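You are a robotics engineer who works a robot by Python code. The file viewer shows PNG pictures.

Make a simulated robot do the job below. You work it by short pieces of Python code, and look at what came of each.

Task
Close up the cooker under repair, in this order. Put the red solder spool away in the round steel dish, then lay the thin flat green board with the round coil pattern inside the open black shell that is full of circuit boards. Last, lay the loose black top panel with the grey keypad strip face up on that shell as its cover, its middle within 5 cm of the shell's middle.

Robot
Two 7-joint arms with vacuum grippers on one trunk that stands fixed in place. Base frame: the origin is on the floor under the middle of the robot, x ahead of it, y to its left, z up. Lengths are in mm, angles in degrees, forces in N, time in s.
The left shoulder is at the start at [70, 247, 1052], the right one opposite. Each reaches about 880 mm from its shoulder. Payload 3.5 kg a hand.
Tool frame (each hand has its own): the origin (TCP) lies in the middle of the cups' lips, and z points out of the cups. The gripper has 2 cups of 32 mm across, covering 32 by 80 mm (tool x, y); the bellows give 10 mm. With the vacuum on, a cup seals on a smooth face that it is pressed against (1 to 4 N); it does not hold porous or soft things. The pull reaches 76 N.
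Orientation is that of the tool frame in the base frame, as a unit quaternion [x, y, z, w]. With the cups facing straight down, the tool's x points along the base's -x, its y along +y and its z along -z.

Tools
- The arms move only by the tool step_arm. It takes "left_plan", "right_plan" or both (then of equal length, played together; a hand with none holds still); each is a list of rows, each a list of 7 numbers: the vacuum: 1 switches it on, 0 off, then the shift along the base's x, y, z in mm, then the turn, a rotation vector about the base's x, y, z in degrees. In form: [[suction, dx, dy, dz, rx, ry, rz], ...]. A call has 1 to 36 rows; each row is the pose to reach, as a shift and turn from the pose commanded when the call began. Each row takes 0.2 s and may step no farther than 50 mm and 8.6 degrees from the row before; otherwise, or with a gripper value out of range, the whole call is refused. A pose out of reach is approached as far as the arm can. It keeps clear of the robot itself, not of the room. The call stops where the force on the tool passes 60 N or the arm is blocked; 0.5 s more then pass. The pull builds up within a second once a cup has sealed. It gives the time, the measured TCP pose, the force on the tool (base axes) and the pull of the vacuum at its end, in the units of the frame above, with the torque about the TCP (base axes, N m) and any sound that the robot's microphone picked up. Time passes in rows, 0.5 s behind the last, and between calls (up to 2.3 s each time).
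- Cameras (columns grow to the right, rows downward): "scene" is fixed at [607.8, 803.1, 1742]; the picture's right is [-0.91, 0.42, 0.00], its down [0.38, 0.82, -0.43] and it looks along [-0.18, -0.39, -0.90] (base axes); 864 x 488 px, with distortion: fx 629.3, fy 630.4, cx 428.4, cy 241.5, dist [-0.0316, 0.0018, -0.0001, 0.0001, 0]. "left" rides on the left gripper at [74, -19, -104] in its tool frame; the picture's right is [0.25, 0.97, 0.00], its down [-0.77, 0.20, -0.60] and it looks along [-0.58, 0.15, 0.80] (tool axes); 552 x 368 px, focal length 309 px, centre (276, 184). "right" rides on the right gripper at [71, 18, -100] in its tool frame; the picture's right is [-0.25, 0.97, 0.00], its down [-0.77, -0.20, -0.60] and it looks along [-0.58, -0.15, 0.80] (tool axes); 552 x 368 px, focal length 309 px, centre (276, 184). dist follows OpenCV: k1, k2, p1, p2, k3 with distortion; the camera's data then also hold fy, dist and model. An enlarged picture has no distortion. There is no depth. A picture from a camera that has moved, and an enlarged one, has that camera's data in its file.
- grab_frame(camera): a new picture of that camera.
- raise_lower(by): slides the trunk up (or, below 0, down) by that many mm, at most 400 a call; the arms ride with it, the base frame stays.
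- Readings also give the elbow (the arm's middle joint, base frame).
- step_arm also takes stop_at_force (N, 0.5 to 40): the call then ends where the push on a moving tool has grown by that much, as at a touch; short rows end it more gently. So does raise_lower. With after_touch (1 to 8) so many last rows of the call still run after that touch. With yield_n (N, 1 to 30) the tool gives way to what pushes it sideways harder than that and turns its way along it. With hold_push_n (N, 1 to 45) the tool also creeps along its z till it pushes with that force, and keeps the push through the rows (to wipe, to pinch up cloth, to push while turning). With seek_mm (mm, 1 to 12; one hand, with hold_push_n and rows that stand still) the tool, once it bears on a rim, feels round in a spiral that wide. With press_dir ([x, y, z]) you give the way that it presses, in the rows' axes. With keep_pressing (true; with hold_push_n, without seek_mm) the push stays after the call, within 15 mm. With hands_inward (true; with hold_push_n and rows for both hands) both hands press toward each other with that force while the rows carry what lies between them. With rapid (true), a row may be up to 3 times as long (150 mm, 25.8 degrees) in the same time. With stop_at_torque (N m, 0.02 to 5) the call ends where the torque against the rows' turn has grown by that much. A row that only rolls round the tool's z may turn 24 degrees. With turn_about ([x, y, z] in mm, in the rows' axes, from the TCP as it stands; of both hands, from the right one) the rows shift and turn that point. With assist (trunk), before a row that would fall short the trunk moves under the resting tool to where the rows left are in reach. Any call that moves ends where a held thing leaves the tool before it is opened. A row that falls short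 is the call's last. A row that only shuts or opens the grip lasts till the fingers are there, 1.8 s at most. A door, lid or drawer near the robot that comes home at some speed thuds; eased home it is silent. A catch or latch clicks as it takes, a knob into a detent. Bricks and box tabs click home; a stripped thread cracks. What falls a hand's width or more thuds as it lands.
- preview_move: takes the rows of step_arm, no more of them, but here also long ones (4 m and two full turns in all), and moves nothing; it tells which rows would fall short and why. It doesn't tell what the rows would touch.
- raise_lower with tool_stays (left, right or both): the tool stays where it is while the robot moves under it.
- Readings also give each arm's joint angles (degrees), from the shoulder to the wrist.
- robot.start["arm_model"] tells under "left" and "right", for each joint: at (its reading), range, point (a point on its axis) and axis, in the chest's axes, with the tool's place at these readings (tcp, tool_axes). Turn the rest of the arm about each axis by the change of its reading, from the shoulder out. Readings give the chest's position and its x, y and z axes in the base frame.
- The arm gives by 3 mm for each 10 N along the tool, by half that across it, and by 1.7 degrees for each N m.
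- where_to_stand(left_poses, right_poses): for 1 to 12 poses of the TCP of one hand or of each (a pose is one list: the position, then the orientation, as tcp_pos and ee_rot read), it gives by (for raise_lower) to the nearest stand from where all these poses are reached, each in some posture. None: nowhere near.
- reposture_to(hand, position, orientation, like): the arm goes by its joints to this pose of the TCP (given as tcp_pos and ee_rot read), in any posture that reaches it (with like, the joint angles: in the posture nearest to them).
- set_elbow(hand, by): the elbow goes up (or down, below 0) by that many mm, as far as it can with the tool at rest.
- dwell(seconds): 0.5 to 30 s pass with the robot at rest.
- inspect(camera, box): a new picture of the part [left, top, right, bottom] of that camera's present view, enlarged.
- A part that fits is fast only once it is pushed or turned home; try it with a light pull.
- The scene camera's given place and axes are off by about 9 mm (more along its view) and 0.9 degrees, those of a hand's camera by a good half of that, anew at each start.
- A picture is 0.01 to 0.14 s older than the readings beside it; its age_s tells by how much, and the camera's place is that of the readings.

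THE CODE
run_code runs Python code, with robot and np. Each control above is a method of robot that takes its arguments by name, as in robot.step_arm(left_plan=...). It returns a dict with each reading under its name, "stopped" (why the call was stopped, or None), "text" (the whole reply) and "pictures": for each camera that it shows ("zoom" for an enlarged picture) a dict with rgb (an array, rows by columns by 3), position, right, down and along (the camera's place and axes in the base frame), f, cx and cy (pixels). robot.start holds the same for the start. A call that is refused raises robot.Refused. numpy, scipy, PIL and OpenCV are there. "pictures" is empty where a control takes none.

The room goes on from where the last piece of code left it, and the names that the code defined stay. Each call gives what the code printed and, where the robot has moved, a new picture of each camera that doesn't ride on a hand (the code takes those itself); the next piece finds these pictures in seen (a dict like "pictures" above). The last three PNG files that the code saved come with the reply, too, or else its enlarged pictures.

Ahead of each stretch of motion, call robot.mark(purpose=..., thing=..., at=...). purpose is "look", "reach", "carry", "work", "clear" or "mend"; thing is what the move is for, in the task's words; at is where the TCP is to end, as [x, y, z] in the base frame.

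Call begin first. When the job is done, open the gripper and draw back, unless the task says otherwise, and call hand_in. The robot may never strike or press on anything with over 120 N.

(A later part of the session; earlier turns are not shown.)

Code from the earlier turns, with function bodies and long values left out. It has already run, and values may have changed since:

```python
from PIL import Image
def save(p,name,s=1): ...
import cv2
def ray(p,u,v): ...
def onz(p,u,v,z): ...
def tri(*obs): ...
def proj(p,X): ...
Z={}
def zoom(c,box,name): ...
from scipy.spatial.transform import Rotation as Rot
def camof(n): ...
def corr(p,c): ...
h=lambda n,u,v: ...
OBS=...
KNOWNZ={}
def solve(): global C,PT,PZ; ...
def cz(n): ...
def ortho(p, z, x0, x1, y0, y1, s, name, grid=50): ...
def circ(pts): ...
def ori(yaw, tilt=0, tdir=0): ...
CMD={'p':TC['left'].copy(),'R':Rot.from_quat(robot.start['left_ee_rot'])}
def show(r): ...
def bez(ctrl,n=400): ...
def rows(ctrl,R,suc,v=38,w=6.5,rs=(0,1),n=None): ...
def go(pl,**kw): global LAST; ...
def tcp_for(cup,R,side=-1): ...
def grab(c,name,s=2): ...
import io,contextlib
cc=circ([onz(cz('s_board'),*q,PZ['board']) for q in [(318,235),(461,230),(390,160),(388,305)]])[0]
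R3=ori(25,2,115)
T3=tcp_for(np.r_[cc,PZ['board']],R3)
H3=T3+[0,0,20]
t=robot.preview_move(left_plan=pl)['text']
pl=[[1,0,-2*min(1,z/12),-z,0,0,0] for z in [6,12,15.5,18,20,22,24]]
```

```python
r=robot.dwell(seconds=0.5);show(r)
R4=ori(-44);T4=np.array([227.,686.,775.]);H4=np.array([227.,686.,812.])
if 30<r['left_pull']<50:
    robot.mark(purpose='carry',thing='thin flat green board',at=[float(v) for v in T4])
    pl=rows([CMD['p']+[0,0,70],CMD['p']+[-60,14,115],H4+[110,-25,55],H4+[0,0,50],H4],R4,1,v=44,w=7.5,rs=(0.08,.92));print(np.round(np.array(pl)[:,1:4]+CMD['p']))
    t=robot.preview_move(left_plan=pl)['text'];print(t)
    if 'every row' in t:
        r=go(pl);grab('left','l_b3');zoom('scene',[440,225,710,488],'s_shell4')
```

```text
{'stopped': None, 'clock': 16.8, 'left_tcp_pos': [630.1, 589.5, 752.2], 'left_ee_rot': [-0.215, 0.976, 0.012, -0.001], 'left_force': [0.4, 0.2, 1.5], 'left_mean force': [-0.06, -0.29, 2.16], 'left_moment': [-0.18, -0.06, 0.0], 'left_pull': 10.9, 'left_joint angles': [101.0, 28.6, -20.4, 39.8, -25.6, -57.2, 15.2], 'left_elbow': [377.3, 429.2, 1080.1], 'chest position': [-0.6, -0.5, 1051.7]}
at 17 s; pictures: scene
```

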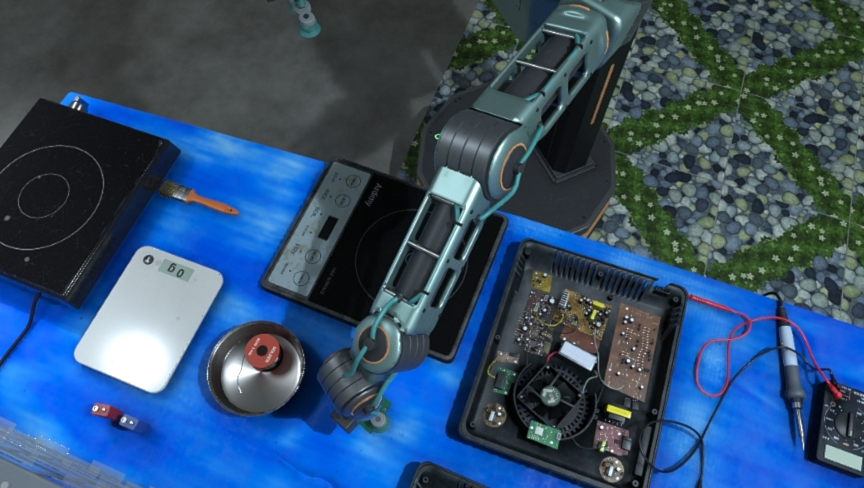

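```python
robot.mark(purpose='carry',thing='thin flat green board',at=[float(v) for v in T4])
r=go([[1,0,0,4,0,0,0],[1,-.5,0,14,0,0,0],[1,-2,.5,25,0,0,0]])
grab('left','l_b3');
```

```text
{'stopped': None, 'clock': 17.8, 'left_tcp_pos': [626.4, 591.5, 776.9], 'left_ee_rot': [-0.214, 0.977, 0.015, -0.004], 'left_force': [0.1, 0.6, 0.3], 'left_moment': [-0.09, -0.04, 0.01], 'left_pull': 10.8, 'left_joint angles': [104.9, 27.9, -22.7, 42.9, -26.1, -57.8, 14.9], 'left_elbow': [380.2, 422.0, 1105.8], 'chest position': [-0.5, -0.4, 1051.7]}
["left joints allow a turn about the tool's z of: [220.0, -230.0]"]
cmd [628.2 590.  777.3]
at 18 s; pictures: scene, l_b3.png
```

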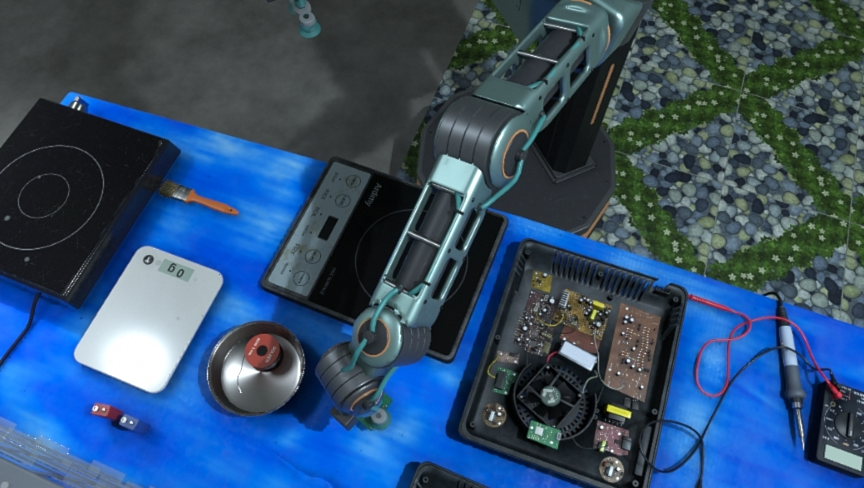

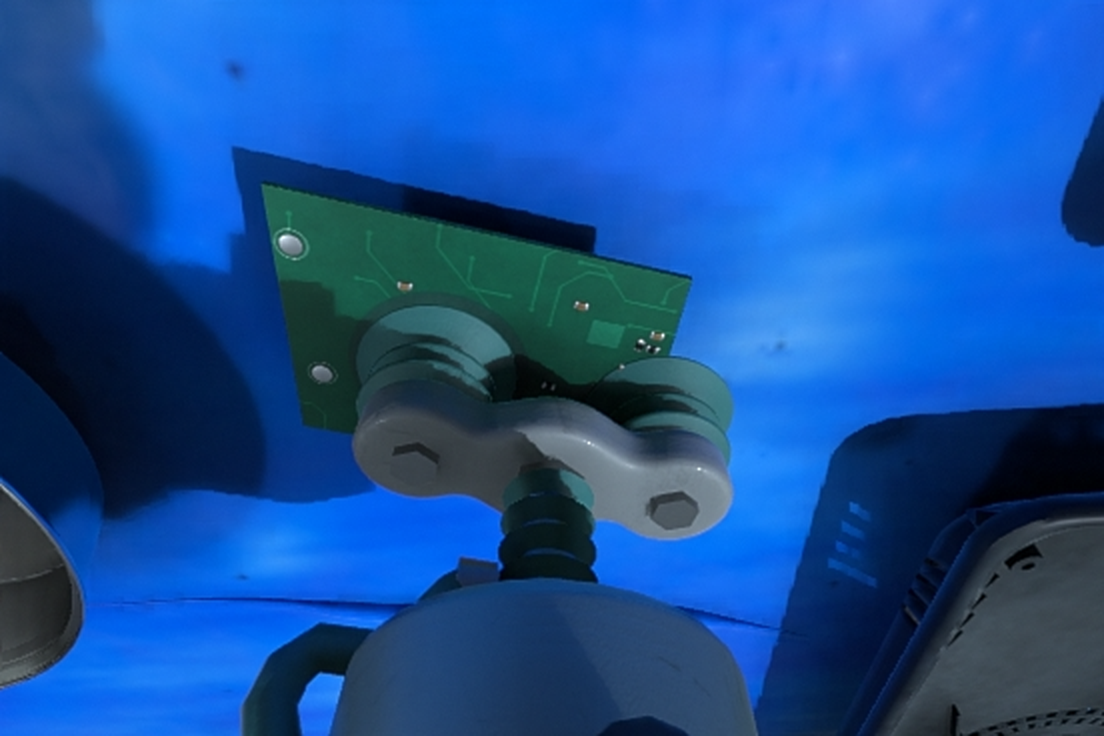

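```python
H4=np.array([227.,686.,815.])
pl=rows([CMD['p']+[-10,2,55],CMD['p']+[-70,16,88],H4+[110,-25,50],H4+[0,0,45],H4],R4,1,v=44,w=7.5,rs=(0.04,.92));print(np.round(np.array(pl)[:,1:4]+CMD['p']))
t=robot.preview_move(left_plan=pl)['text'];print(t)
if 'every row' in t:
    r=go(pl);grab('left','l_b4');zoom('scene',[440,225,710,488],'s_shell4')
```

```text
[[626. 591. 789.]
 [620. 592. 806.]
 [606. 595. 827.]
 [583. 600. 844.]
 [551. 608. 854.]
 [515. 617. 860.]
 [476. 626. 863.]
 [436. 636. 864.]
 [396. 646. 864.]
 [356. 656. 864.]
 [320. 664. 863.]
 [287. 672. 861.]
 [258. 679. 854.]
 [238. 684. 843.]
 [229. 686. 827.]
 [227. 686. 815.]]
every row is in reach
{'stopped': None, 'clock': 21.6, 'left_tcp_pos': [226.4, 687.8, 814.7], 'left_ee_rot': [0.374, 0.927, -0.001, -0.002], 'left_force': [0.0, -0.2, -0.5], 'left_moment': [-0.05, 0.09, 0.04], 'left_pull': 10.0, 'left_joint angles': [122.1, 32.5, -79.8, 101.6, -56.6, -20.8, -91.8], 'left_elbow': [314.8, 467.5, 1196.6], 'chest position': [0.1, 0.2, 1051.2]}
["left joints allow a turn about the tool's z of: [80.0, -290.0]"]
cmd [227. 686. 815.]
s_shell4 (486, 864, 3) {'position': array([ 607.8,  803.1, 1742. ]), 'right': array([-0.9067,  0.4218,  0.    ]), 'down': array([ 0.3808,  0.8185, -0.4301]), 'along': array([-0.1814, -0.3899, -0.9028]), 'f': 1153.0, 'cx': 160.5, 'cy': 30.3, 'age_s': 0.083}
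at 22 s; pictures: scene, l_b4.png, s_shell4.png
```

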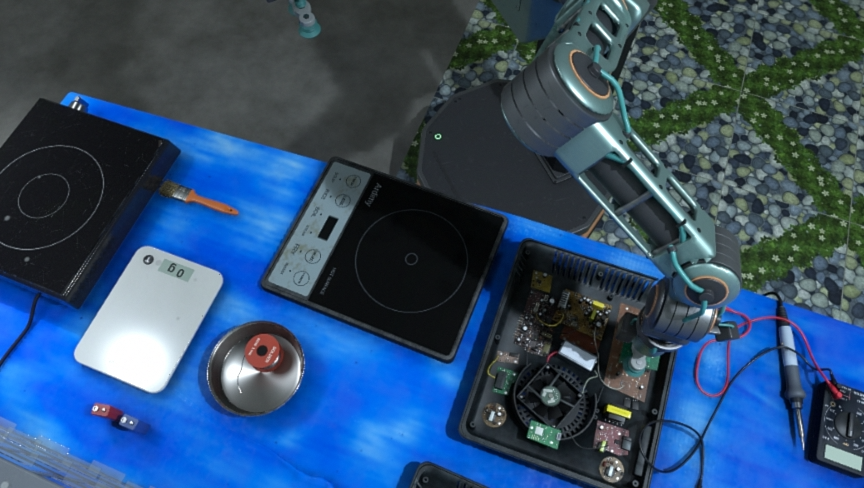

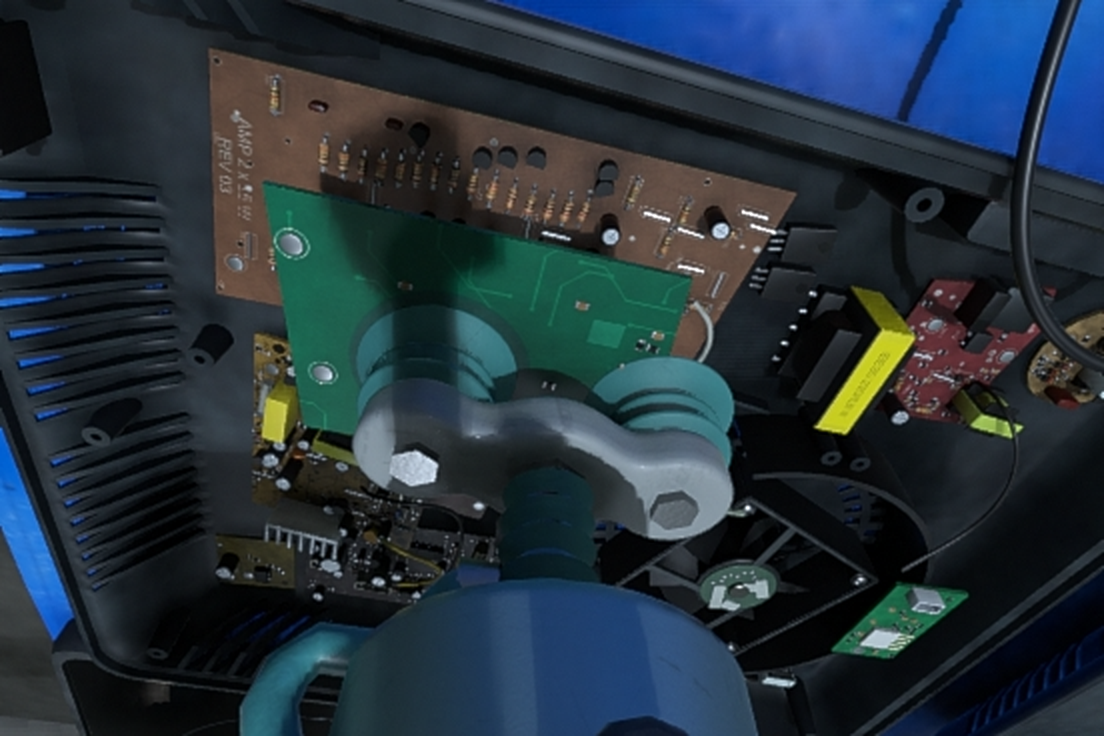

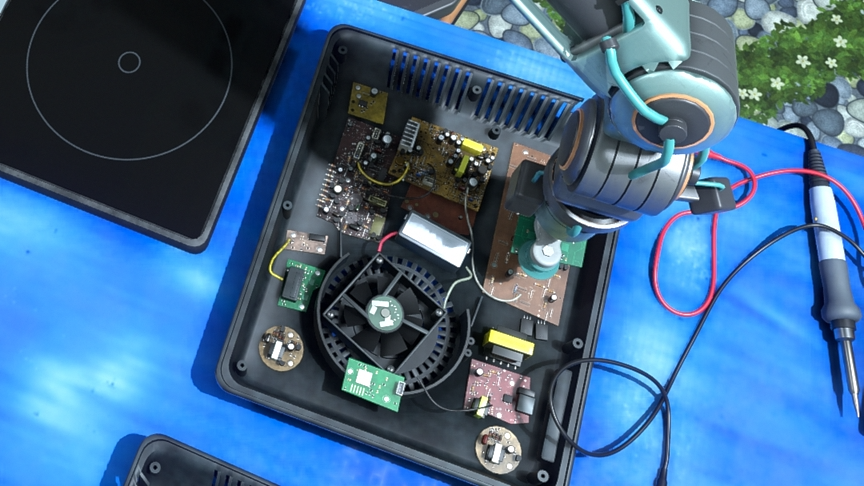

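```python
OBS['br1']=(None,[('s_brown',531,123),h('l_b4',209,48)])
OBS['br2']=(None,[('s_brown',468,454),h('l_b4',796,192)])
OBS['br3']=(None,[('s_brown',374,69),h('l_b4',217,294)])
OBS['cap1']=(None,[('s_brown',458,396),h('l_b4',720,230)])
OBS['cap2']=(None,[('s_brown',449,327),h('l_b4',610,236)])
OBS['post3']=('post',[('s_shell',578,343),h('l_b4',924,204)])
OBS['post4']=('post',[('s_shell',342,50),h('l_b4',156,653)])
OBS['hub'][1].append(h('l_b4',738,590))
OBS['gb']=(None,[('s_shell',397,412),h('l_b4',968,591)])
KNOWNZ['board']=751.2
solve()
for u,v in [(262,183),(691,277),(303,425)]: print(onz(cz('l_b4'),u/2,v/2,814.5))
zoom('left',[400,0,552,210],'l_cable');save(Z['l_cable'],'l_cable.png',2)
```

```text
res hub l_shell [-1.6 -0.4]
  res post1 s_shell [2.3 0.1]
  res b1 l_d1 [2.5 0.3]
  res wtip2 s_sp2 [1.3 2.5]
  res wtip2 l_sp2 [-1.9  0. ]
  lip s_lcup 1 0.61
cost 47.616097516114976 [26.87228399 16.48089585]
scene [ 0.3   1.31  1.39  0.37 -1.14 -0.42]
left [-0.57 -8.46 -2.17 -0.48 -0.49 -0.18]
right [ -1.1    1.07 -17.67  -0.38  -0.13  -0.  ]
{'key': (np.float64(767.1), np.float64(0.7)), 'scale': (np.float64(767.8), np.float64(0.7)), 'table': (np.float64(749.5), np.float64(0.7)), 'post': (np.float64(784.3), np.float64(0.5)), 'board': (np.float64(751.0), np.float64(0.5))}
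soup [523.  186.7 767. ] [0.5 0.5 0.7]
rice [551.1 213.5 767. ] [0.4 0.5 0.7]
boil [579.2 240.2 767.2] [0.5 0.5 0.7]
steam [607.3 266.8 767.1] [0.5 0.5 0.7]
fry [635.5 293.6 767.1] [0.6 0.5 0.7]
warm [663.9 320.4 767.1] [0.6 0.4 0.7]
d1 [854.4 209.4 767.8] [0.8 0.6 0.8]
d2 [811.4 251.4 767.9] [0.7 0.6 0.8]
d3 [828.1 268.  767.8] [0.8 0.6 0.8]
d4 [870.7 226.1 767.7] [0.8 0.6 0.8]
spot [859.3 324.5 767.7] [0.8 0.5 0.8]
tspot [1015.4  247.2  749.5] [1.  0.7 0.7]
spool [465.1 388.2 796.1] [0.4 0.3 0.7]
wtip [509.9 443.1 809. ] [0.3 0.3 0.6]
hub [367.9 686.9 779.9] [0.7 0.7 1. ]
post1 [494.5 677.3 784.4] [0.5 0.5 0.6]
post2 [400.5 572.1 784.3] [0.5 0.4 0.6]
b1 [624.5 523.1 750.8] [0.4 0.3 0.5]
b2 [591.4 592.4 751.1] [0.4 0.3 0.5]
b4 [671.7 552.5 750.9] [0.4 0.3 0.5]
bc1 [626.  551.8 751.7] [0.4 0.3 0.6]
bc2 [608.5 580.  751.8] [0.4 0.3 0.6]
tspot2 [618.5 508.  749.5] [0.4 0.3 0.6]
wtip2 [500.1 352.  809.6] [0.7 0.5 1. ]
br1 [137.8 646.6 760.8] [0.4 0.6 1.2]
br2 [236.2 752.6 759.5] [0.4 0.4 0.8]
br3 [184.4 598.2 760.1] [0.4 0.5 0.8]
cap1 [231.2 732.  769.7] [0.4 0.4 0.9]
cap2 [219.3 707.  769.4] [0.4 0.4 0.8]
post3 [239.1 772.2 784.4] [0.5 0.4 0.6]
post4 [289.  461.9 784.3] [0.6 0.7 0.6]
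gb [398.4 759.7 785.2] [0.6 0.5 0.7]
[161.87260231 667.36256742 814.5       ]
[213.16389333 722.87624423 814.5       ]
[206.11525434 634.80029998 814.5       ]
l_cable (368, 552, 3) {'position': array([160.4, 725.5, 917.8]), 'right': array([ 0.4905,  0.8715, -0.0014]), 'down': array([ 0.6974, -0.3915,  0.6004]), 'along': array([ 0.5226, -0.2955, -0.7998]), 'f': 542.0, 'cx': 68.3, 'cy': 322.4, 'age_s': 0.089}
at 22 s; pictures: l_cable.png
```

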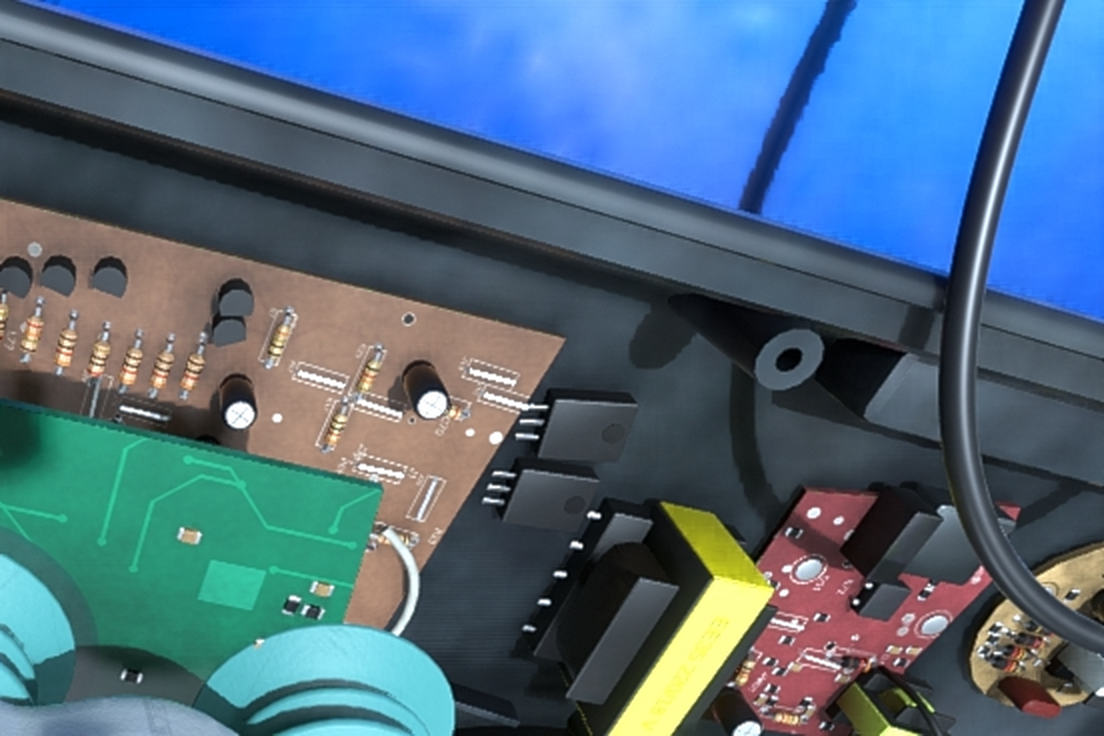

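```python
robot.mark(purpose='carry',thing='thin flat green board',at=[227.5,684.0,773.0])
pl=[[1,.7*min(1,z/24),-2.5*min(1,z/24),-z,0,0,0] for z in [12,24,33,37,39.5,41.5,43.5,45.5,47.5,49.5]]
r=go(pl,stop_at_force=2.0);grab('left','l_b5');zoom('scene',[570,285,700,410],'s_b5');
```

```text
{'stopped': "stopped in row 7 (left hand): the force on the tool changed by as much as was asked; the commanded pose now lies on the row's line, as far along as the tool got", 'clock': 24.2, 'left_tcp_pos': [228.1, 684.8, 773.7], 'left_ee_rot': [0.374, 0.927, -0.001, -0.002], 'left_force': [0.4, 0.4, 1.4], 'left_moment': [-0.1, 0.07, -0.01], 'left_pull': 10.5, 'left_joint angles': [118.0, 34.7, -74.3, 101.0, -54.1, -16.8, -91.7], 'left_elbow': [316.9, 473.3, 1173.8], 'chest position': [0.2, 0.1, 1051.2]}
["left joints allow a turn about the tool's z of: [90.0, -290.0]", "stopped in row 7 (left hand): the force on the tool changed by as much as was asked; the commanded pose now lies on the row's line, as far along as the tool got"]
cmd [228.1 684.8 773.7]
s_b5 (486, 864, 3) {'position': array([ 607.8,  803.1, 1742. ]), 'right': array([-0.9067,  0.4218,  0.    ]), 'down': array([ 0.3808,  0.8185, -0.4301]), 'along': array([-0.1814, -0.3899, -0.9028]), 'f': 2428.2, 'cx': -369.9, 'cy': -168.0, 'age_s': 0.095}
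at 24 s; pictures: scene, l_b5.png, s_b5.png
```

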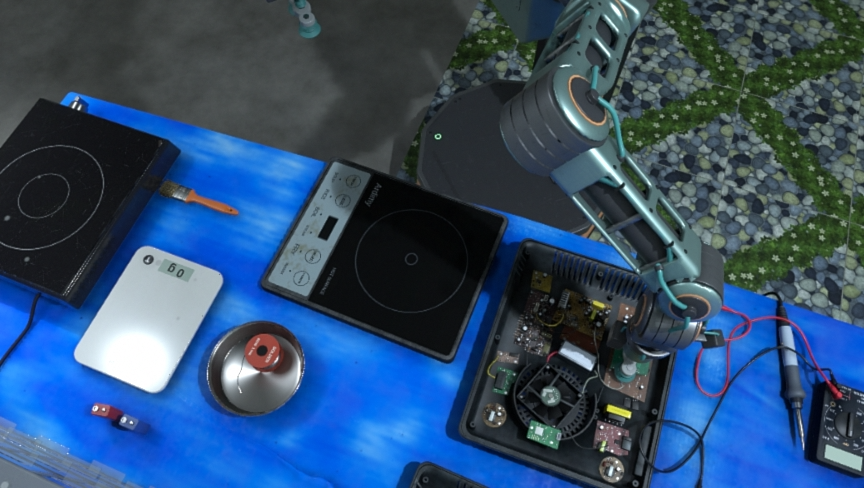

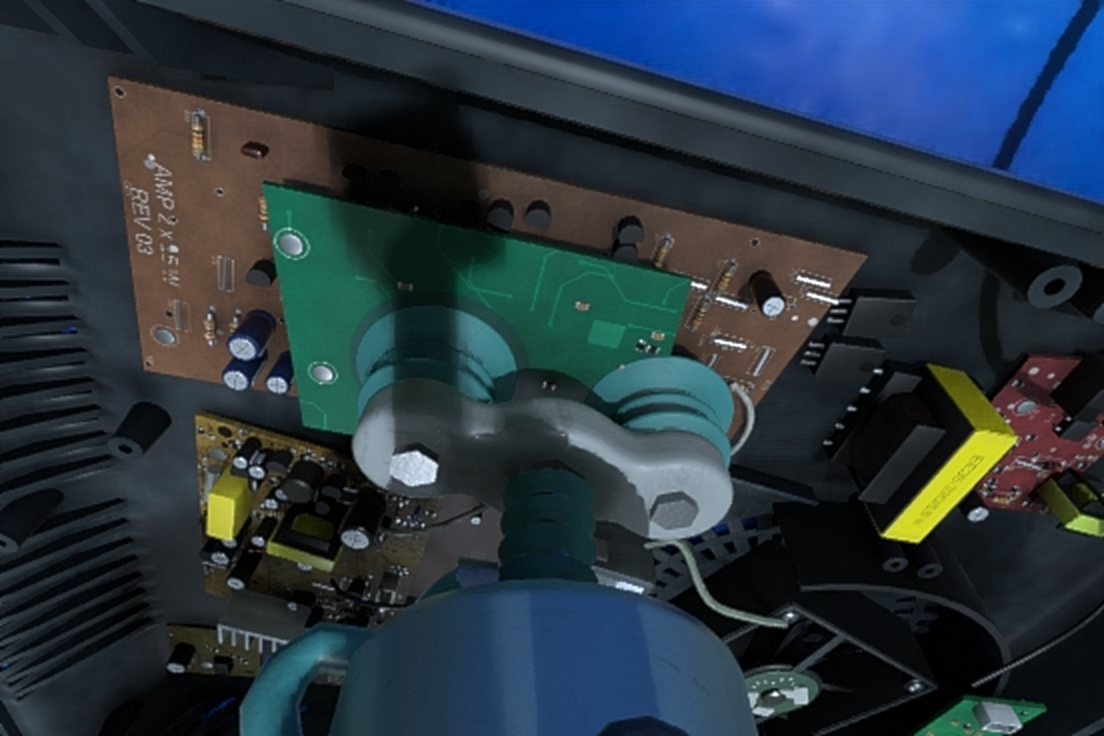

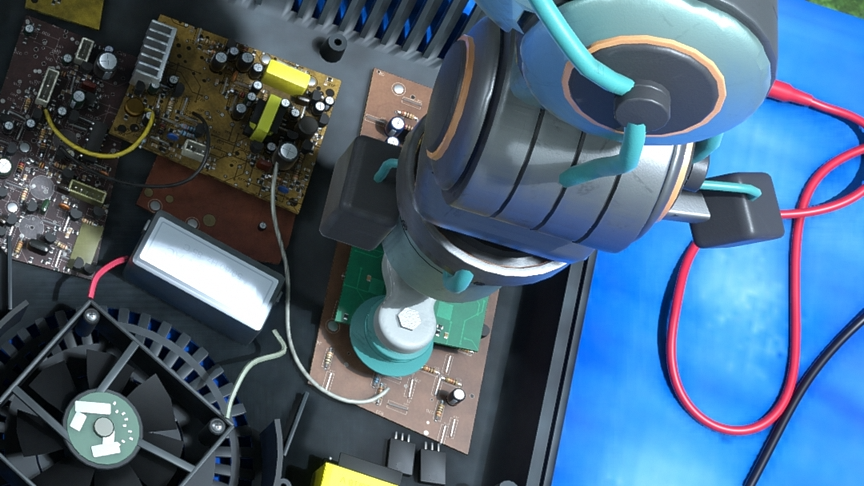

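```python
robot.mark(purpose='clear',thing='thin flat green board',at=[228.1,684.8,774.0])
r=go([[0,0,0,0,0,0,0]]);grab('left','l_b6')
zoom('scene',[245,140,525,375],'s_panel3')
import os;os.remove('s_panel3.png')
def ortho_r(p,z,c,ang,L,W,s,name):
    a=np.radians(ang);eu=np.array([np.cos(a),np.sin(a),0]);ev=np.array([-np.sin(a),np.cos(a),0])
    us=np.arange(-L,L,1/s);vs=np.arange(W,-W,-1/s);U,V=np.meshgrid(us,vs)
    X=np.array([c[0],c[1],z])+U[...,None]*eu+V[...,None]*ev;uv=proj(p,X)
    im=cv2.remap(np.asarray(p['rgb']).astype(np.uint8),(uv[0]-.5).astype('f4'),(uv[1]-.5).astype('f4'),cv2.INTER_CUBIC)
    im=(255*(im/255.)**.7).astype(np.uint8)
    for u in range(-200,201,20):
        for v in range(-160,161,20):
            cv2.drawMarker(im,(int((u+L)*s),int((W-v)*s)),(255,255,0),0,4,1)
            if u==0: cv2.putText(im,str(v),(2,int((W-v)*s)+4),0,.4,(255,255,0),1)
        cv2.putText(im,str(u),(int((u+L)*s)-12,12),0,.4,(255,255,0),1)
    Image.fromarray(im).save(name)
ortho_r(cz('s_panel3'),766,(501,354),-46.4,200,165,3,'o_panel.png')
ortho_r(cz('s_shell'),788,(305,652),46,200,165,3,'o_shell.png')
```

```text
{'stopped': None, 'clock': 25.0, 'left_tcp_pos': [228.1, 685.0, 773.5], 'left_ee_rot': [0.378, 0.926, -0.001, -0.003], 'left_force': [-0.1, -0.6, 0.4], 'left_mean force': [-0.22, 0.09, 0.43], 'left_moment': [0.03, -0.02, 0.02], 'left_pull': 0.1, 'left_joint angles': [117.9, 34.7, -74.3, 100.9, -54.1, -16.8, -92.2], 'left_elbow': [319.1, 477.0, 1172.5], 'chest position': [0.2, 0.2, 1051.2]}
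["left joints allow a turn about the tool's z of: [90.0, -290.0]"]
cmd [228.1 684.8 773.7]
s_panel3 (486, 864, 3) {'position': array([ 607.8,  803.1, 1742. ]), 'right': array([-0.9067,  0.4218,  0.    ]), 'down': array([ 0.3808,  0.8185, -0.4301]), 'along': array([-0.1814, -0.3899, -0.9028]), 'f': 1299.6, 'cx': 522.1, 'cy': 210.0, 'age_s': 0.094}
at 25 s; pictures: scene, l_b6.png, o_panel.png, o_shell.png
```

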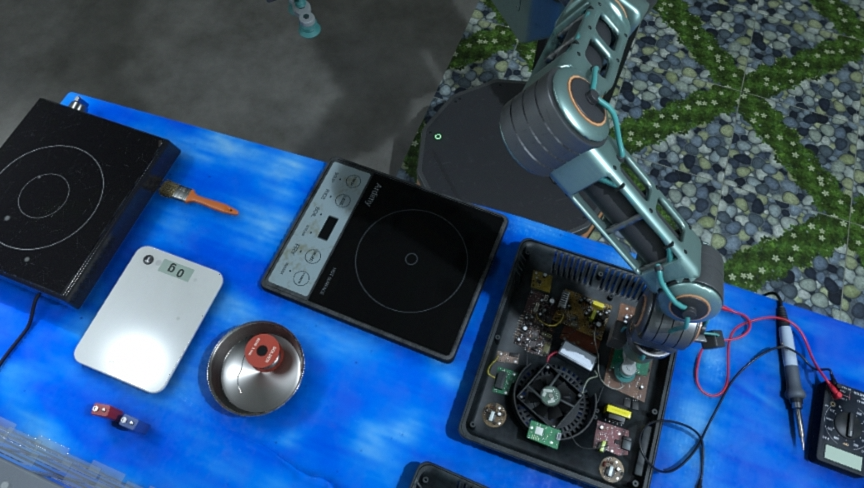

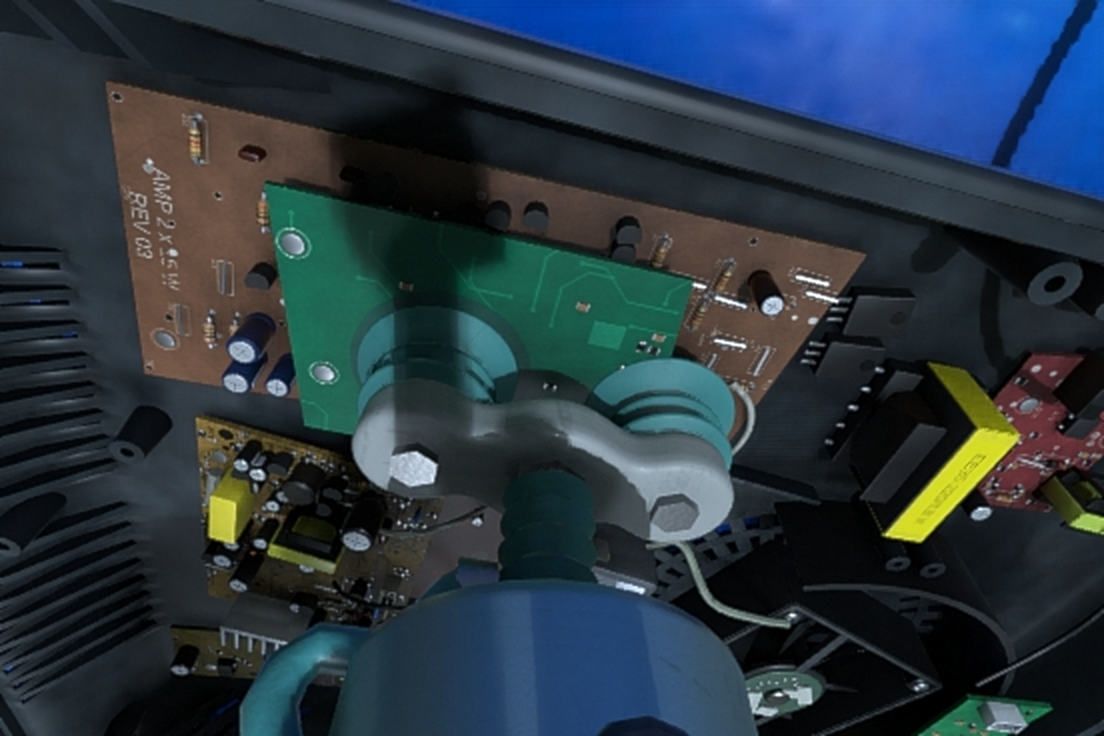

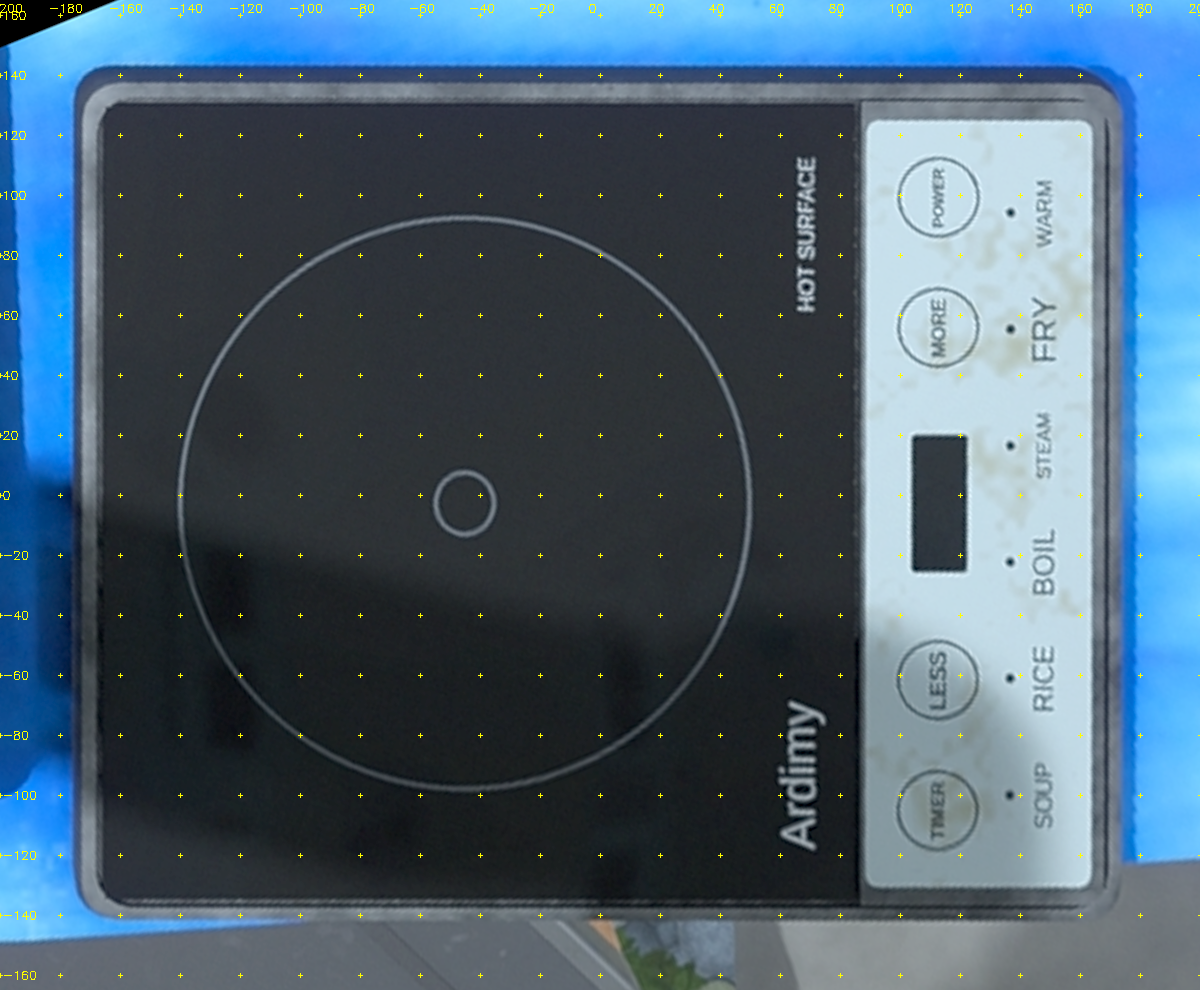

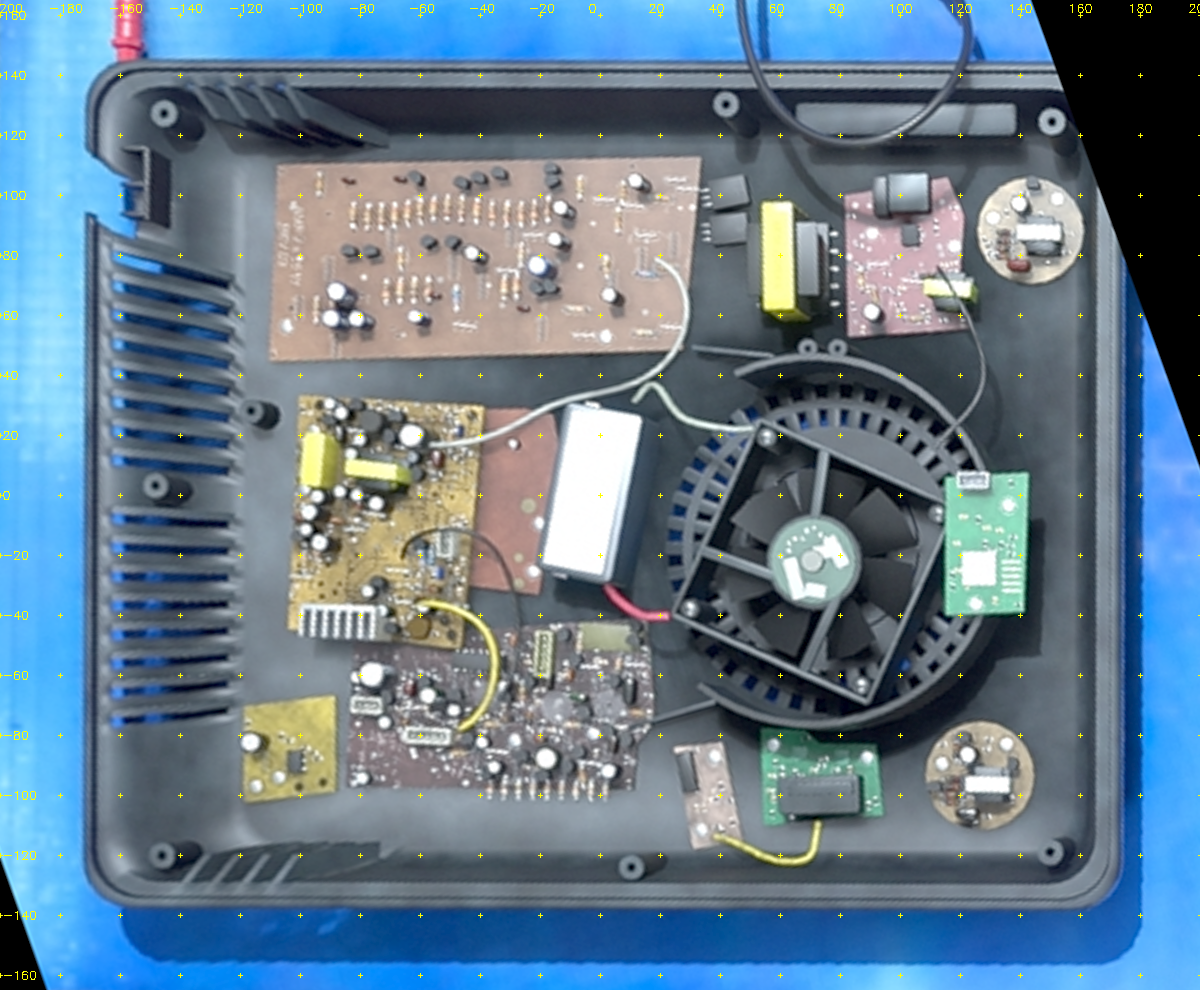

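```python
a=np.radians(46);eu=np.array([np.cos(a),np.sin(a)]);ev=np.array([-np.sin(a),np.cos(a)])
uvf=lambda X:np.round([(X[:2]-[305,652])@eu,(X[:2]-[305,652])@ev],1)
for z in [784,788,792,796,800]:
    print(z,'outer',uvf(onz(cz('l_cable'),745/2,209/2,z)),uvf(onz(cz('l_b6'),995/2,164/2,z)),uvf(onz(cz('s_cable'),409,100,z)),
      'line',uvf(onz(cz('l_cable'),745/2,257/2,z)),uvf(onz(cz('l_b6'),995/2,205/2,z)),uvf(onz(cz('s_cable'),399,100,z)))
sc=[(460,160),(420,152),(385,151),(345,158),(315,173),(293,200),(283,235),(284,275),(297,315),(320,352),(350,383)]
sc=np.array([np.interp(np.linspace(0,len(sc)-1,300),range(len(sc)),np.array(sc)[:,i]) for i in (0,1)]).T
for q in [(1043,0),(1003,130),(975,250),(958,380),(970,490),(1010,580),(1090,628)]:
    b=min((tri((cz('l_cable'),q[0]/2,q[1]/2),(cz('s_cable'),*s)) for s in sc),key=lambda t:t[1][0]);print(q,b,uvf(b[0]))
```

```text
784 outer [ 25.4 145.2] [ 18.4 145.4] [ 33.2 146.7] line [ 28.5 140.3] [ 22.6 139.9] [ 34.2 143.8]
788 outer [ 23.1 145.7] [ 15.3 146. ] [ 34.4 145.6] line [ 26.1 141. ] [ 19.3 140.8] [ 35.4 142.7]
792 outer [ 20.8 146.2] [ 12.3 146.7] [ 35.6 144.5] line [ 23.7 141.7] [ 16.1 141.7] [ 36.6 141.7]
796 outer [ 18.4 146.8] [  9.2 147.4] [ 36.8 143.4] line [ 21.3 142.4] [ 12.9 142.6] [ 37.8 140.6]
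800 outer [ 16.1 147.3] [  6.2 148.1] [ 38.  142.3] line [ 18.9 143.1] [  9.6 143.5] [ 39.  139.5]
(1043, 0) (array([214.9, 801.6, 779.7]), [2.9, 2.9]) [ 45.  168.7]
(1003, 130) (array([222.6, 796.7, 785.4]), [0.0, 0.0]) [ 46.8 159.8]
(975, 250) (array([232.9, 791.1, 789.3]), [0.0, 0.0]) [ 50.  148.5]
(958, 380) (array([246.4, 786.4, 792.6]), [0.1, 0.1]) [ 56.  135.5]
(970, 490) (array([260.4, 784.7, 795.8]), [0.0, 0.0]) [ 64.5 124.3]
(1010, 580) (array([268.3, 784.4, 804.4]), [0.6, 0.6]) [ 69.7 118.4]
(1090, 628) (array([267.5, 785.2, 816.2]), [0.0, 0.0]) [ 69.8 119.5]
at 25 s; pictures: none, as the robot has not moved
```

```python
PC=np.array([499.5,352.1]);a=np.radians(-46.4);pu=np.array([np.cos(a),np.sin(a)])
T5=np.r_[PC-5*pu,767.5];H5=T5+[0,0,16]
robot.mark(purpose='reach',thing='loose black top panel',at=[float(v) for v in T5])
pl=rows([CMD['p']+[0,0,55],CMD['p']+[40,-50,80],H5+[-60,72,65],H5+[0,0,45],H5],R4,0,v=46);print(np.round(np.array(pl)[:,1:4]+CMD['p']))
t=robot.preview_move(left_plan=pl)['text'];print(t)
if 'every row' in t:
    r=go(pl);grab('left','l_p1');zoom('scene',[440,225,710,488],'s_shell5')
    ortho_r(cz('l_p1'),767,(501,354),-46.4,200,165,3,'o_panel.png')
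```

```text
[[228. 684. 786.]
 [231. 681. 805.]
 [240. 670. 825.]
 [257. 648. 839.]
 [279. 621. 845.]
 [304. 591. 849.]
 [330. 558. 850.]
 [357. 525. 850.]
 [385. 491. 848.]
 [411. 459. 846.]
 [436. 429. 842.]
 [458. 402. 837.]
 [477. 379. 828.]
 [490. 363. 813.]
 [495. 357. 796.]
 [496. 356. 784.]]
every row is in reach
{'stopped': None, 'clock': 28.8, 'left_tcp_pos': [495.5, 355.8, 783.2], 'left_ee_rot': [0.379, 0.926, 0.0, -0.001], 'left_force': [-0.5, 0.1, -0.6], 'left_moment': [-0.02, -0.02, -0.02], 'left_pull': 0.0, 'left_joint angles': [122.4, -12.9, -39.9, 108.8, -41.9, -18.1, -43.8], 'left_elbow': [380.2, 184.8, 1220.0], 'chest position': [0.2, 0.2, 1051.0]}
["left joints allow a turn about the tool's z of: [60.0, -230.0]"]
cmd [496.1 355.7 783.5]
s_shell5 (486, 864, 3) {'position': array([ 607.8,  803.1, 1742. ]), 'right': array([-0.9067,  0.4218,  0.    ]), 'down': array([ 0.3808,  0.8185, -0.4301]), 'along': array([-0.1814, -0.3899, -0.9028]), 'f': 1153.0, 'cx': 160.5, 'cy': 30.3, 'age_s': 0.079}
at 29 s; pictures: scene, l_p1.png, s_shell5.png, o_panel.png
```

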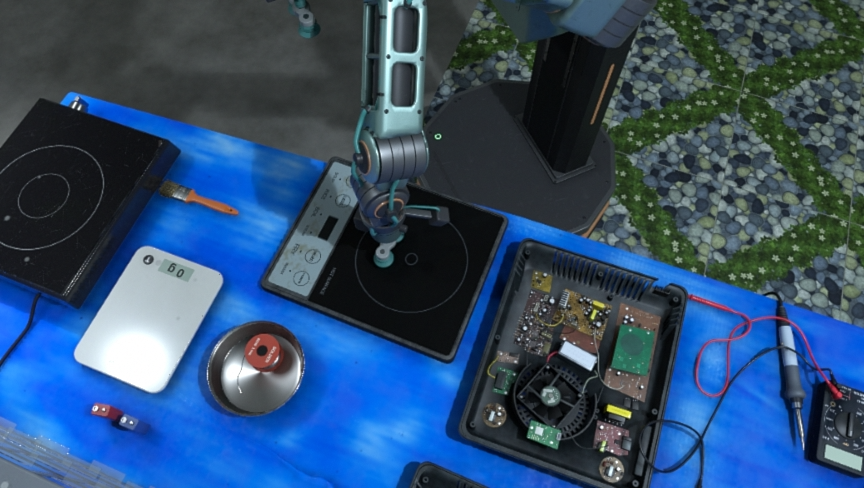

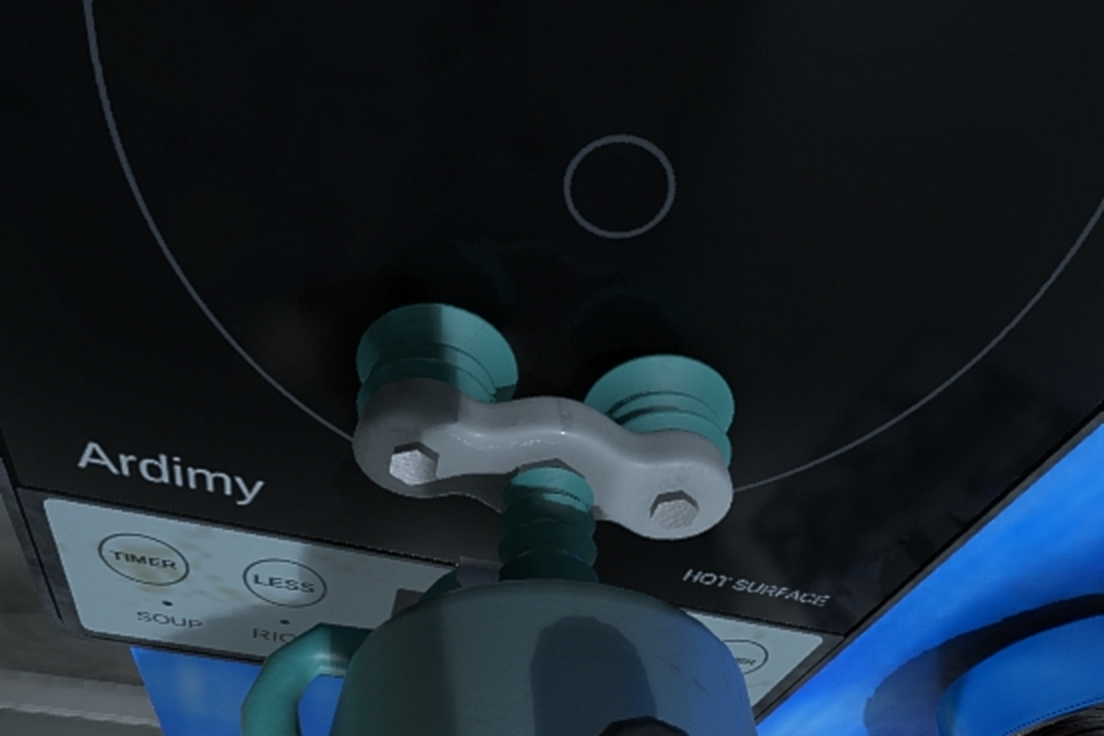

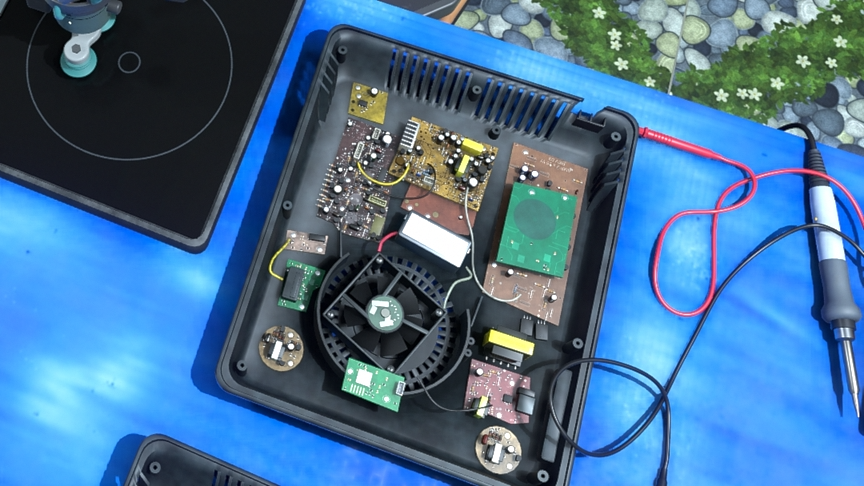

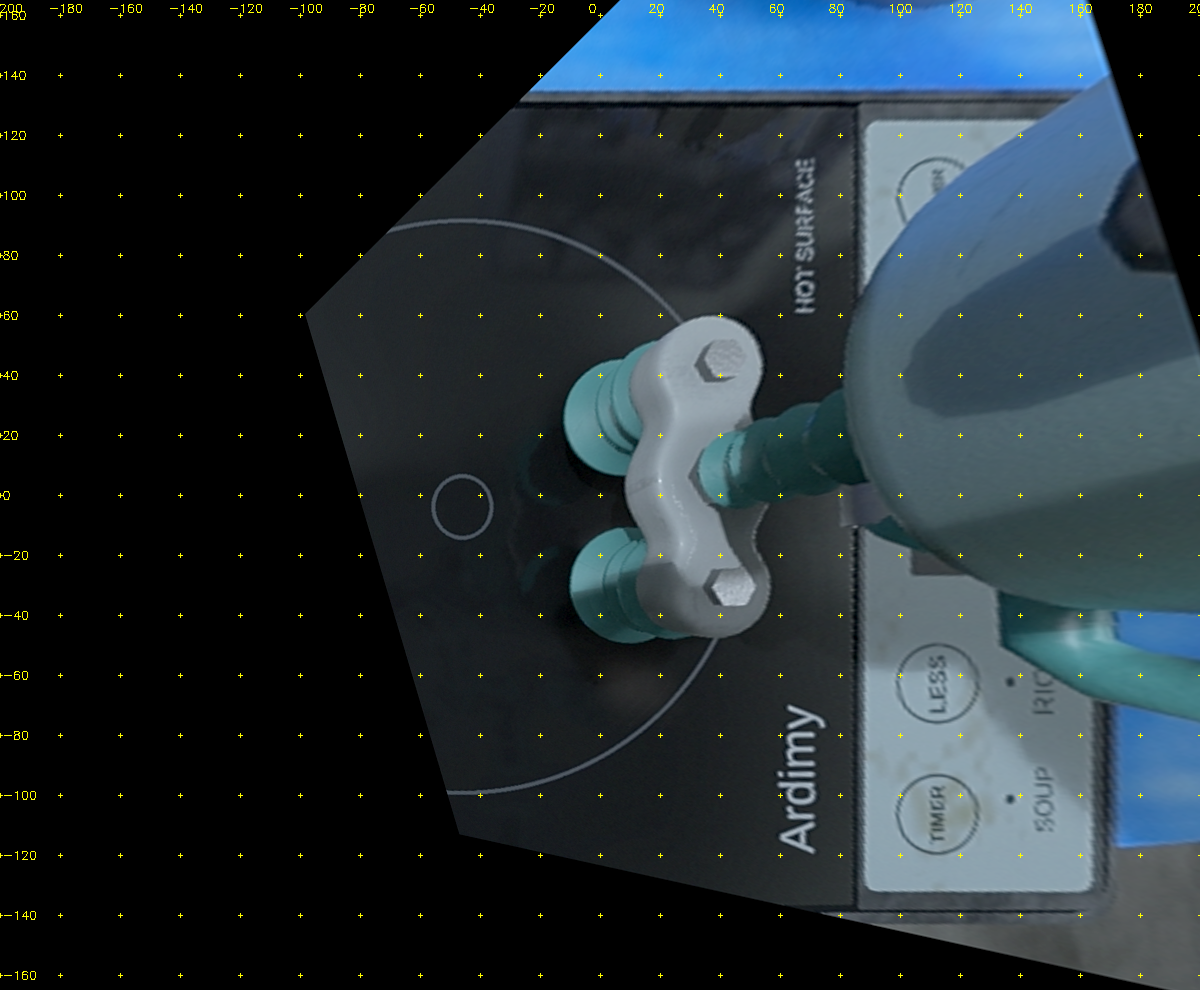

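```python
robot.mark(purpose='reach',thing='loose black top panel',at=[float(v) for v in T5])
r=go([[1,0,0,-z,0,0,0] for z in [6,11,14,16.5,18.5,20.5,22]],stop_at_force=4)
grab('left','l_p2');G=r
```

```text
{'stopped': "stopped in row 5 (left hand): the force on the tool changed by as much as was asked; the commanded pose now lies on the row's line, as far along as the tool got", 'clock': 30.2, 'left_tcp_pos': [494.7, 354.7, 770.0], 'left_ee_rot': [0.378, 0.926, -0.001, 0.0], 'left_force': [0.4, 0.6, -1.0], 'left_moment': [0.0, 0.02, -0.02], 'left_pull': 75.7, 'left_joint angles': [120.6, -12.6, -39.2, 108.3, -41.1, -16.6, -43.6], 'left_elbow': [384.6, 188.4, 1211.8], 'chest position': [0.6, 0.2, 1050.9]}
["left joints allow a turn about the tool's z of: [50.0, -230.0]", "stopped in row 5 (left hand): the force on the tool changed by as much as was asked; the commanded pose now lies on the row's line, as far along as the tool got"]
cmd [494.7 354.7 770. ]
at 30 s; pictures: scene, l_p2.png
```

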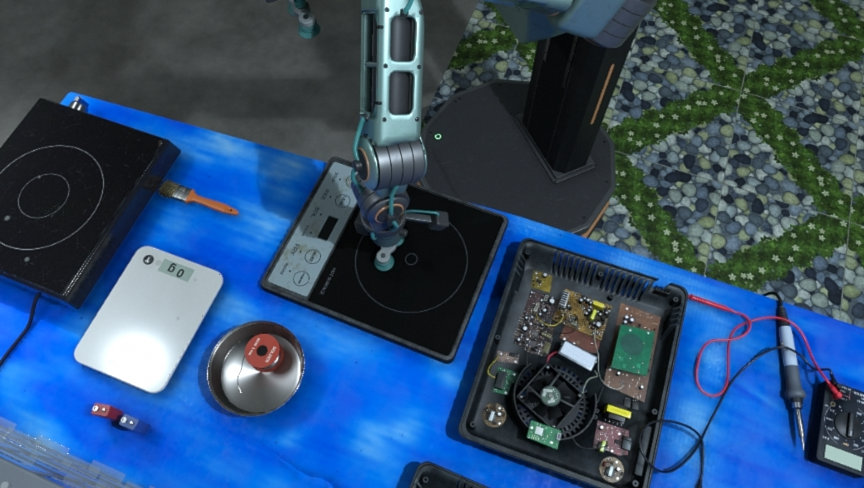

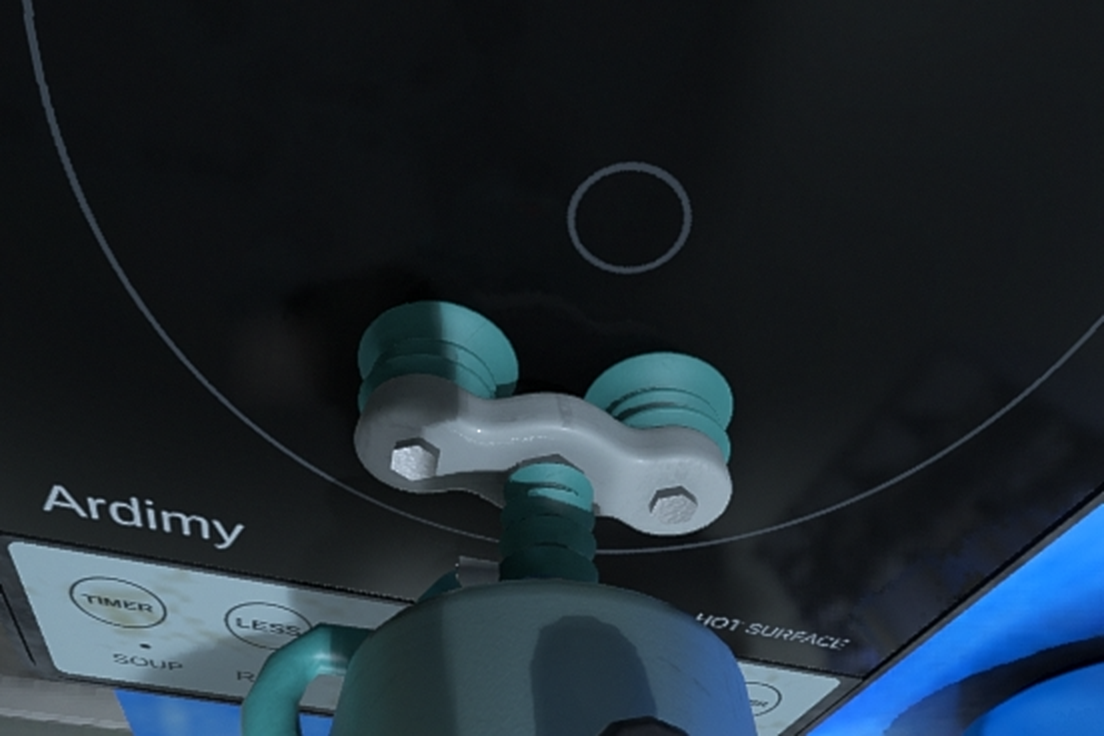

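```python
SC=np.array([305,652])+1*eu+4*ev
TURN=92.25
off=np.array(G['left_tcp_pos'][:2])-(PC+[-.8,-.3])
T6=np.r_[SC+Rot.from_euler('z',TURN,degrees=True).apply(np.r_[off,0])[:2],812];print(SC,off,T6)
robot.mark(purpose='carry',thing='loose black top panel',at=[float(v) for v in T6])
r=go([[1,0,0,z,0,0,0] for z in [4,13,28,45,58,65]])
grab('left','l_p3');zoom('scene',[245,120,525,375],'s_p3');
```

```text
[302.81729917 655.49797328] [-4.   2.9] [300.07657423 651.38720367 812.        ]
{'stopped': None, 'clock': 32.5, 'left_tcp_pos': [495.8, 354.8, 835.7], 'left_ee_rot': [0.378, 0.926, -0.002, -0.001], 'left_force': [0.2, -0.4, -7.9], 'left_moment': [0.02, 0.02, -0.01], 'left_pull': 75.6, 'left_joint angles': [130.8, -12.5, -38.5, 110.5, -40.0, -25.0, -45.1], 'left_elbow': [353.0, 188.0, 1262.6], 'chest position': [0.6, 0.9, 1050.4]}
["left joints allow a turn about the tool's z of: [20.0, -230.0]"]
cmd [494.7 354.7 835. ]
s_p3 (486, 864, 3) {'position': array([ 607.8,  803.1, 1742. ]), 'right': array([-0.9067,  0.4218,  0.    ]), 'down': array([ 0.3808,  0.8185, -0.4301]), 'along': array([-0.1814, -0.3899, -0.9028]), 'f': 1197.8, 'cx': 515.0, 'cy': 231.6, 'age_s': 0.094}
at 33 s; pictures: scene, l_p3.png, s_p3.png
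```

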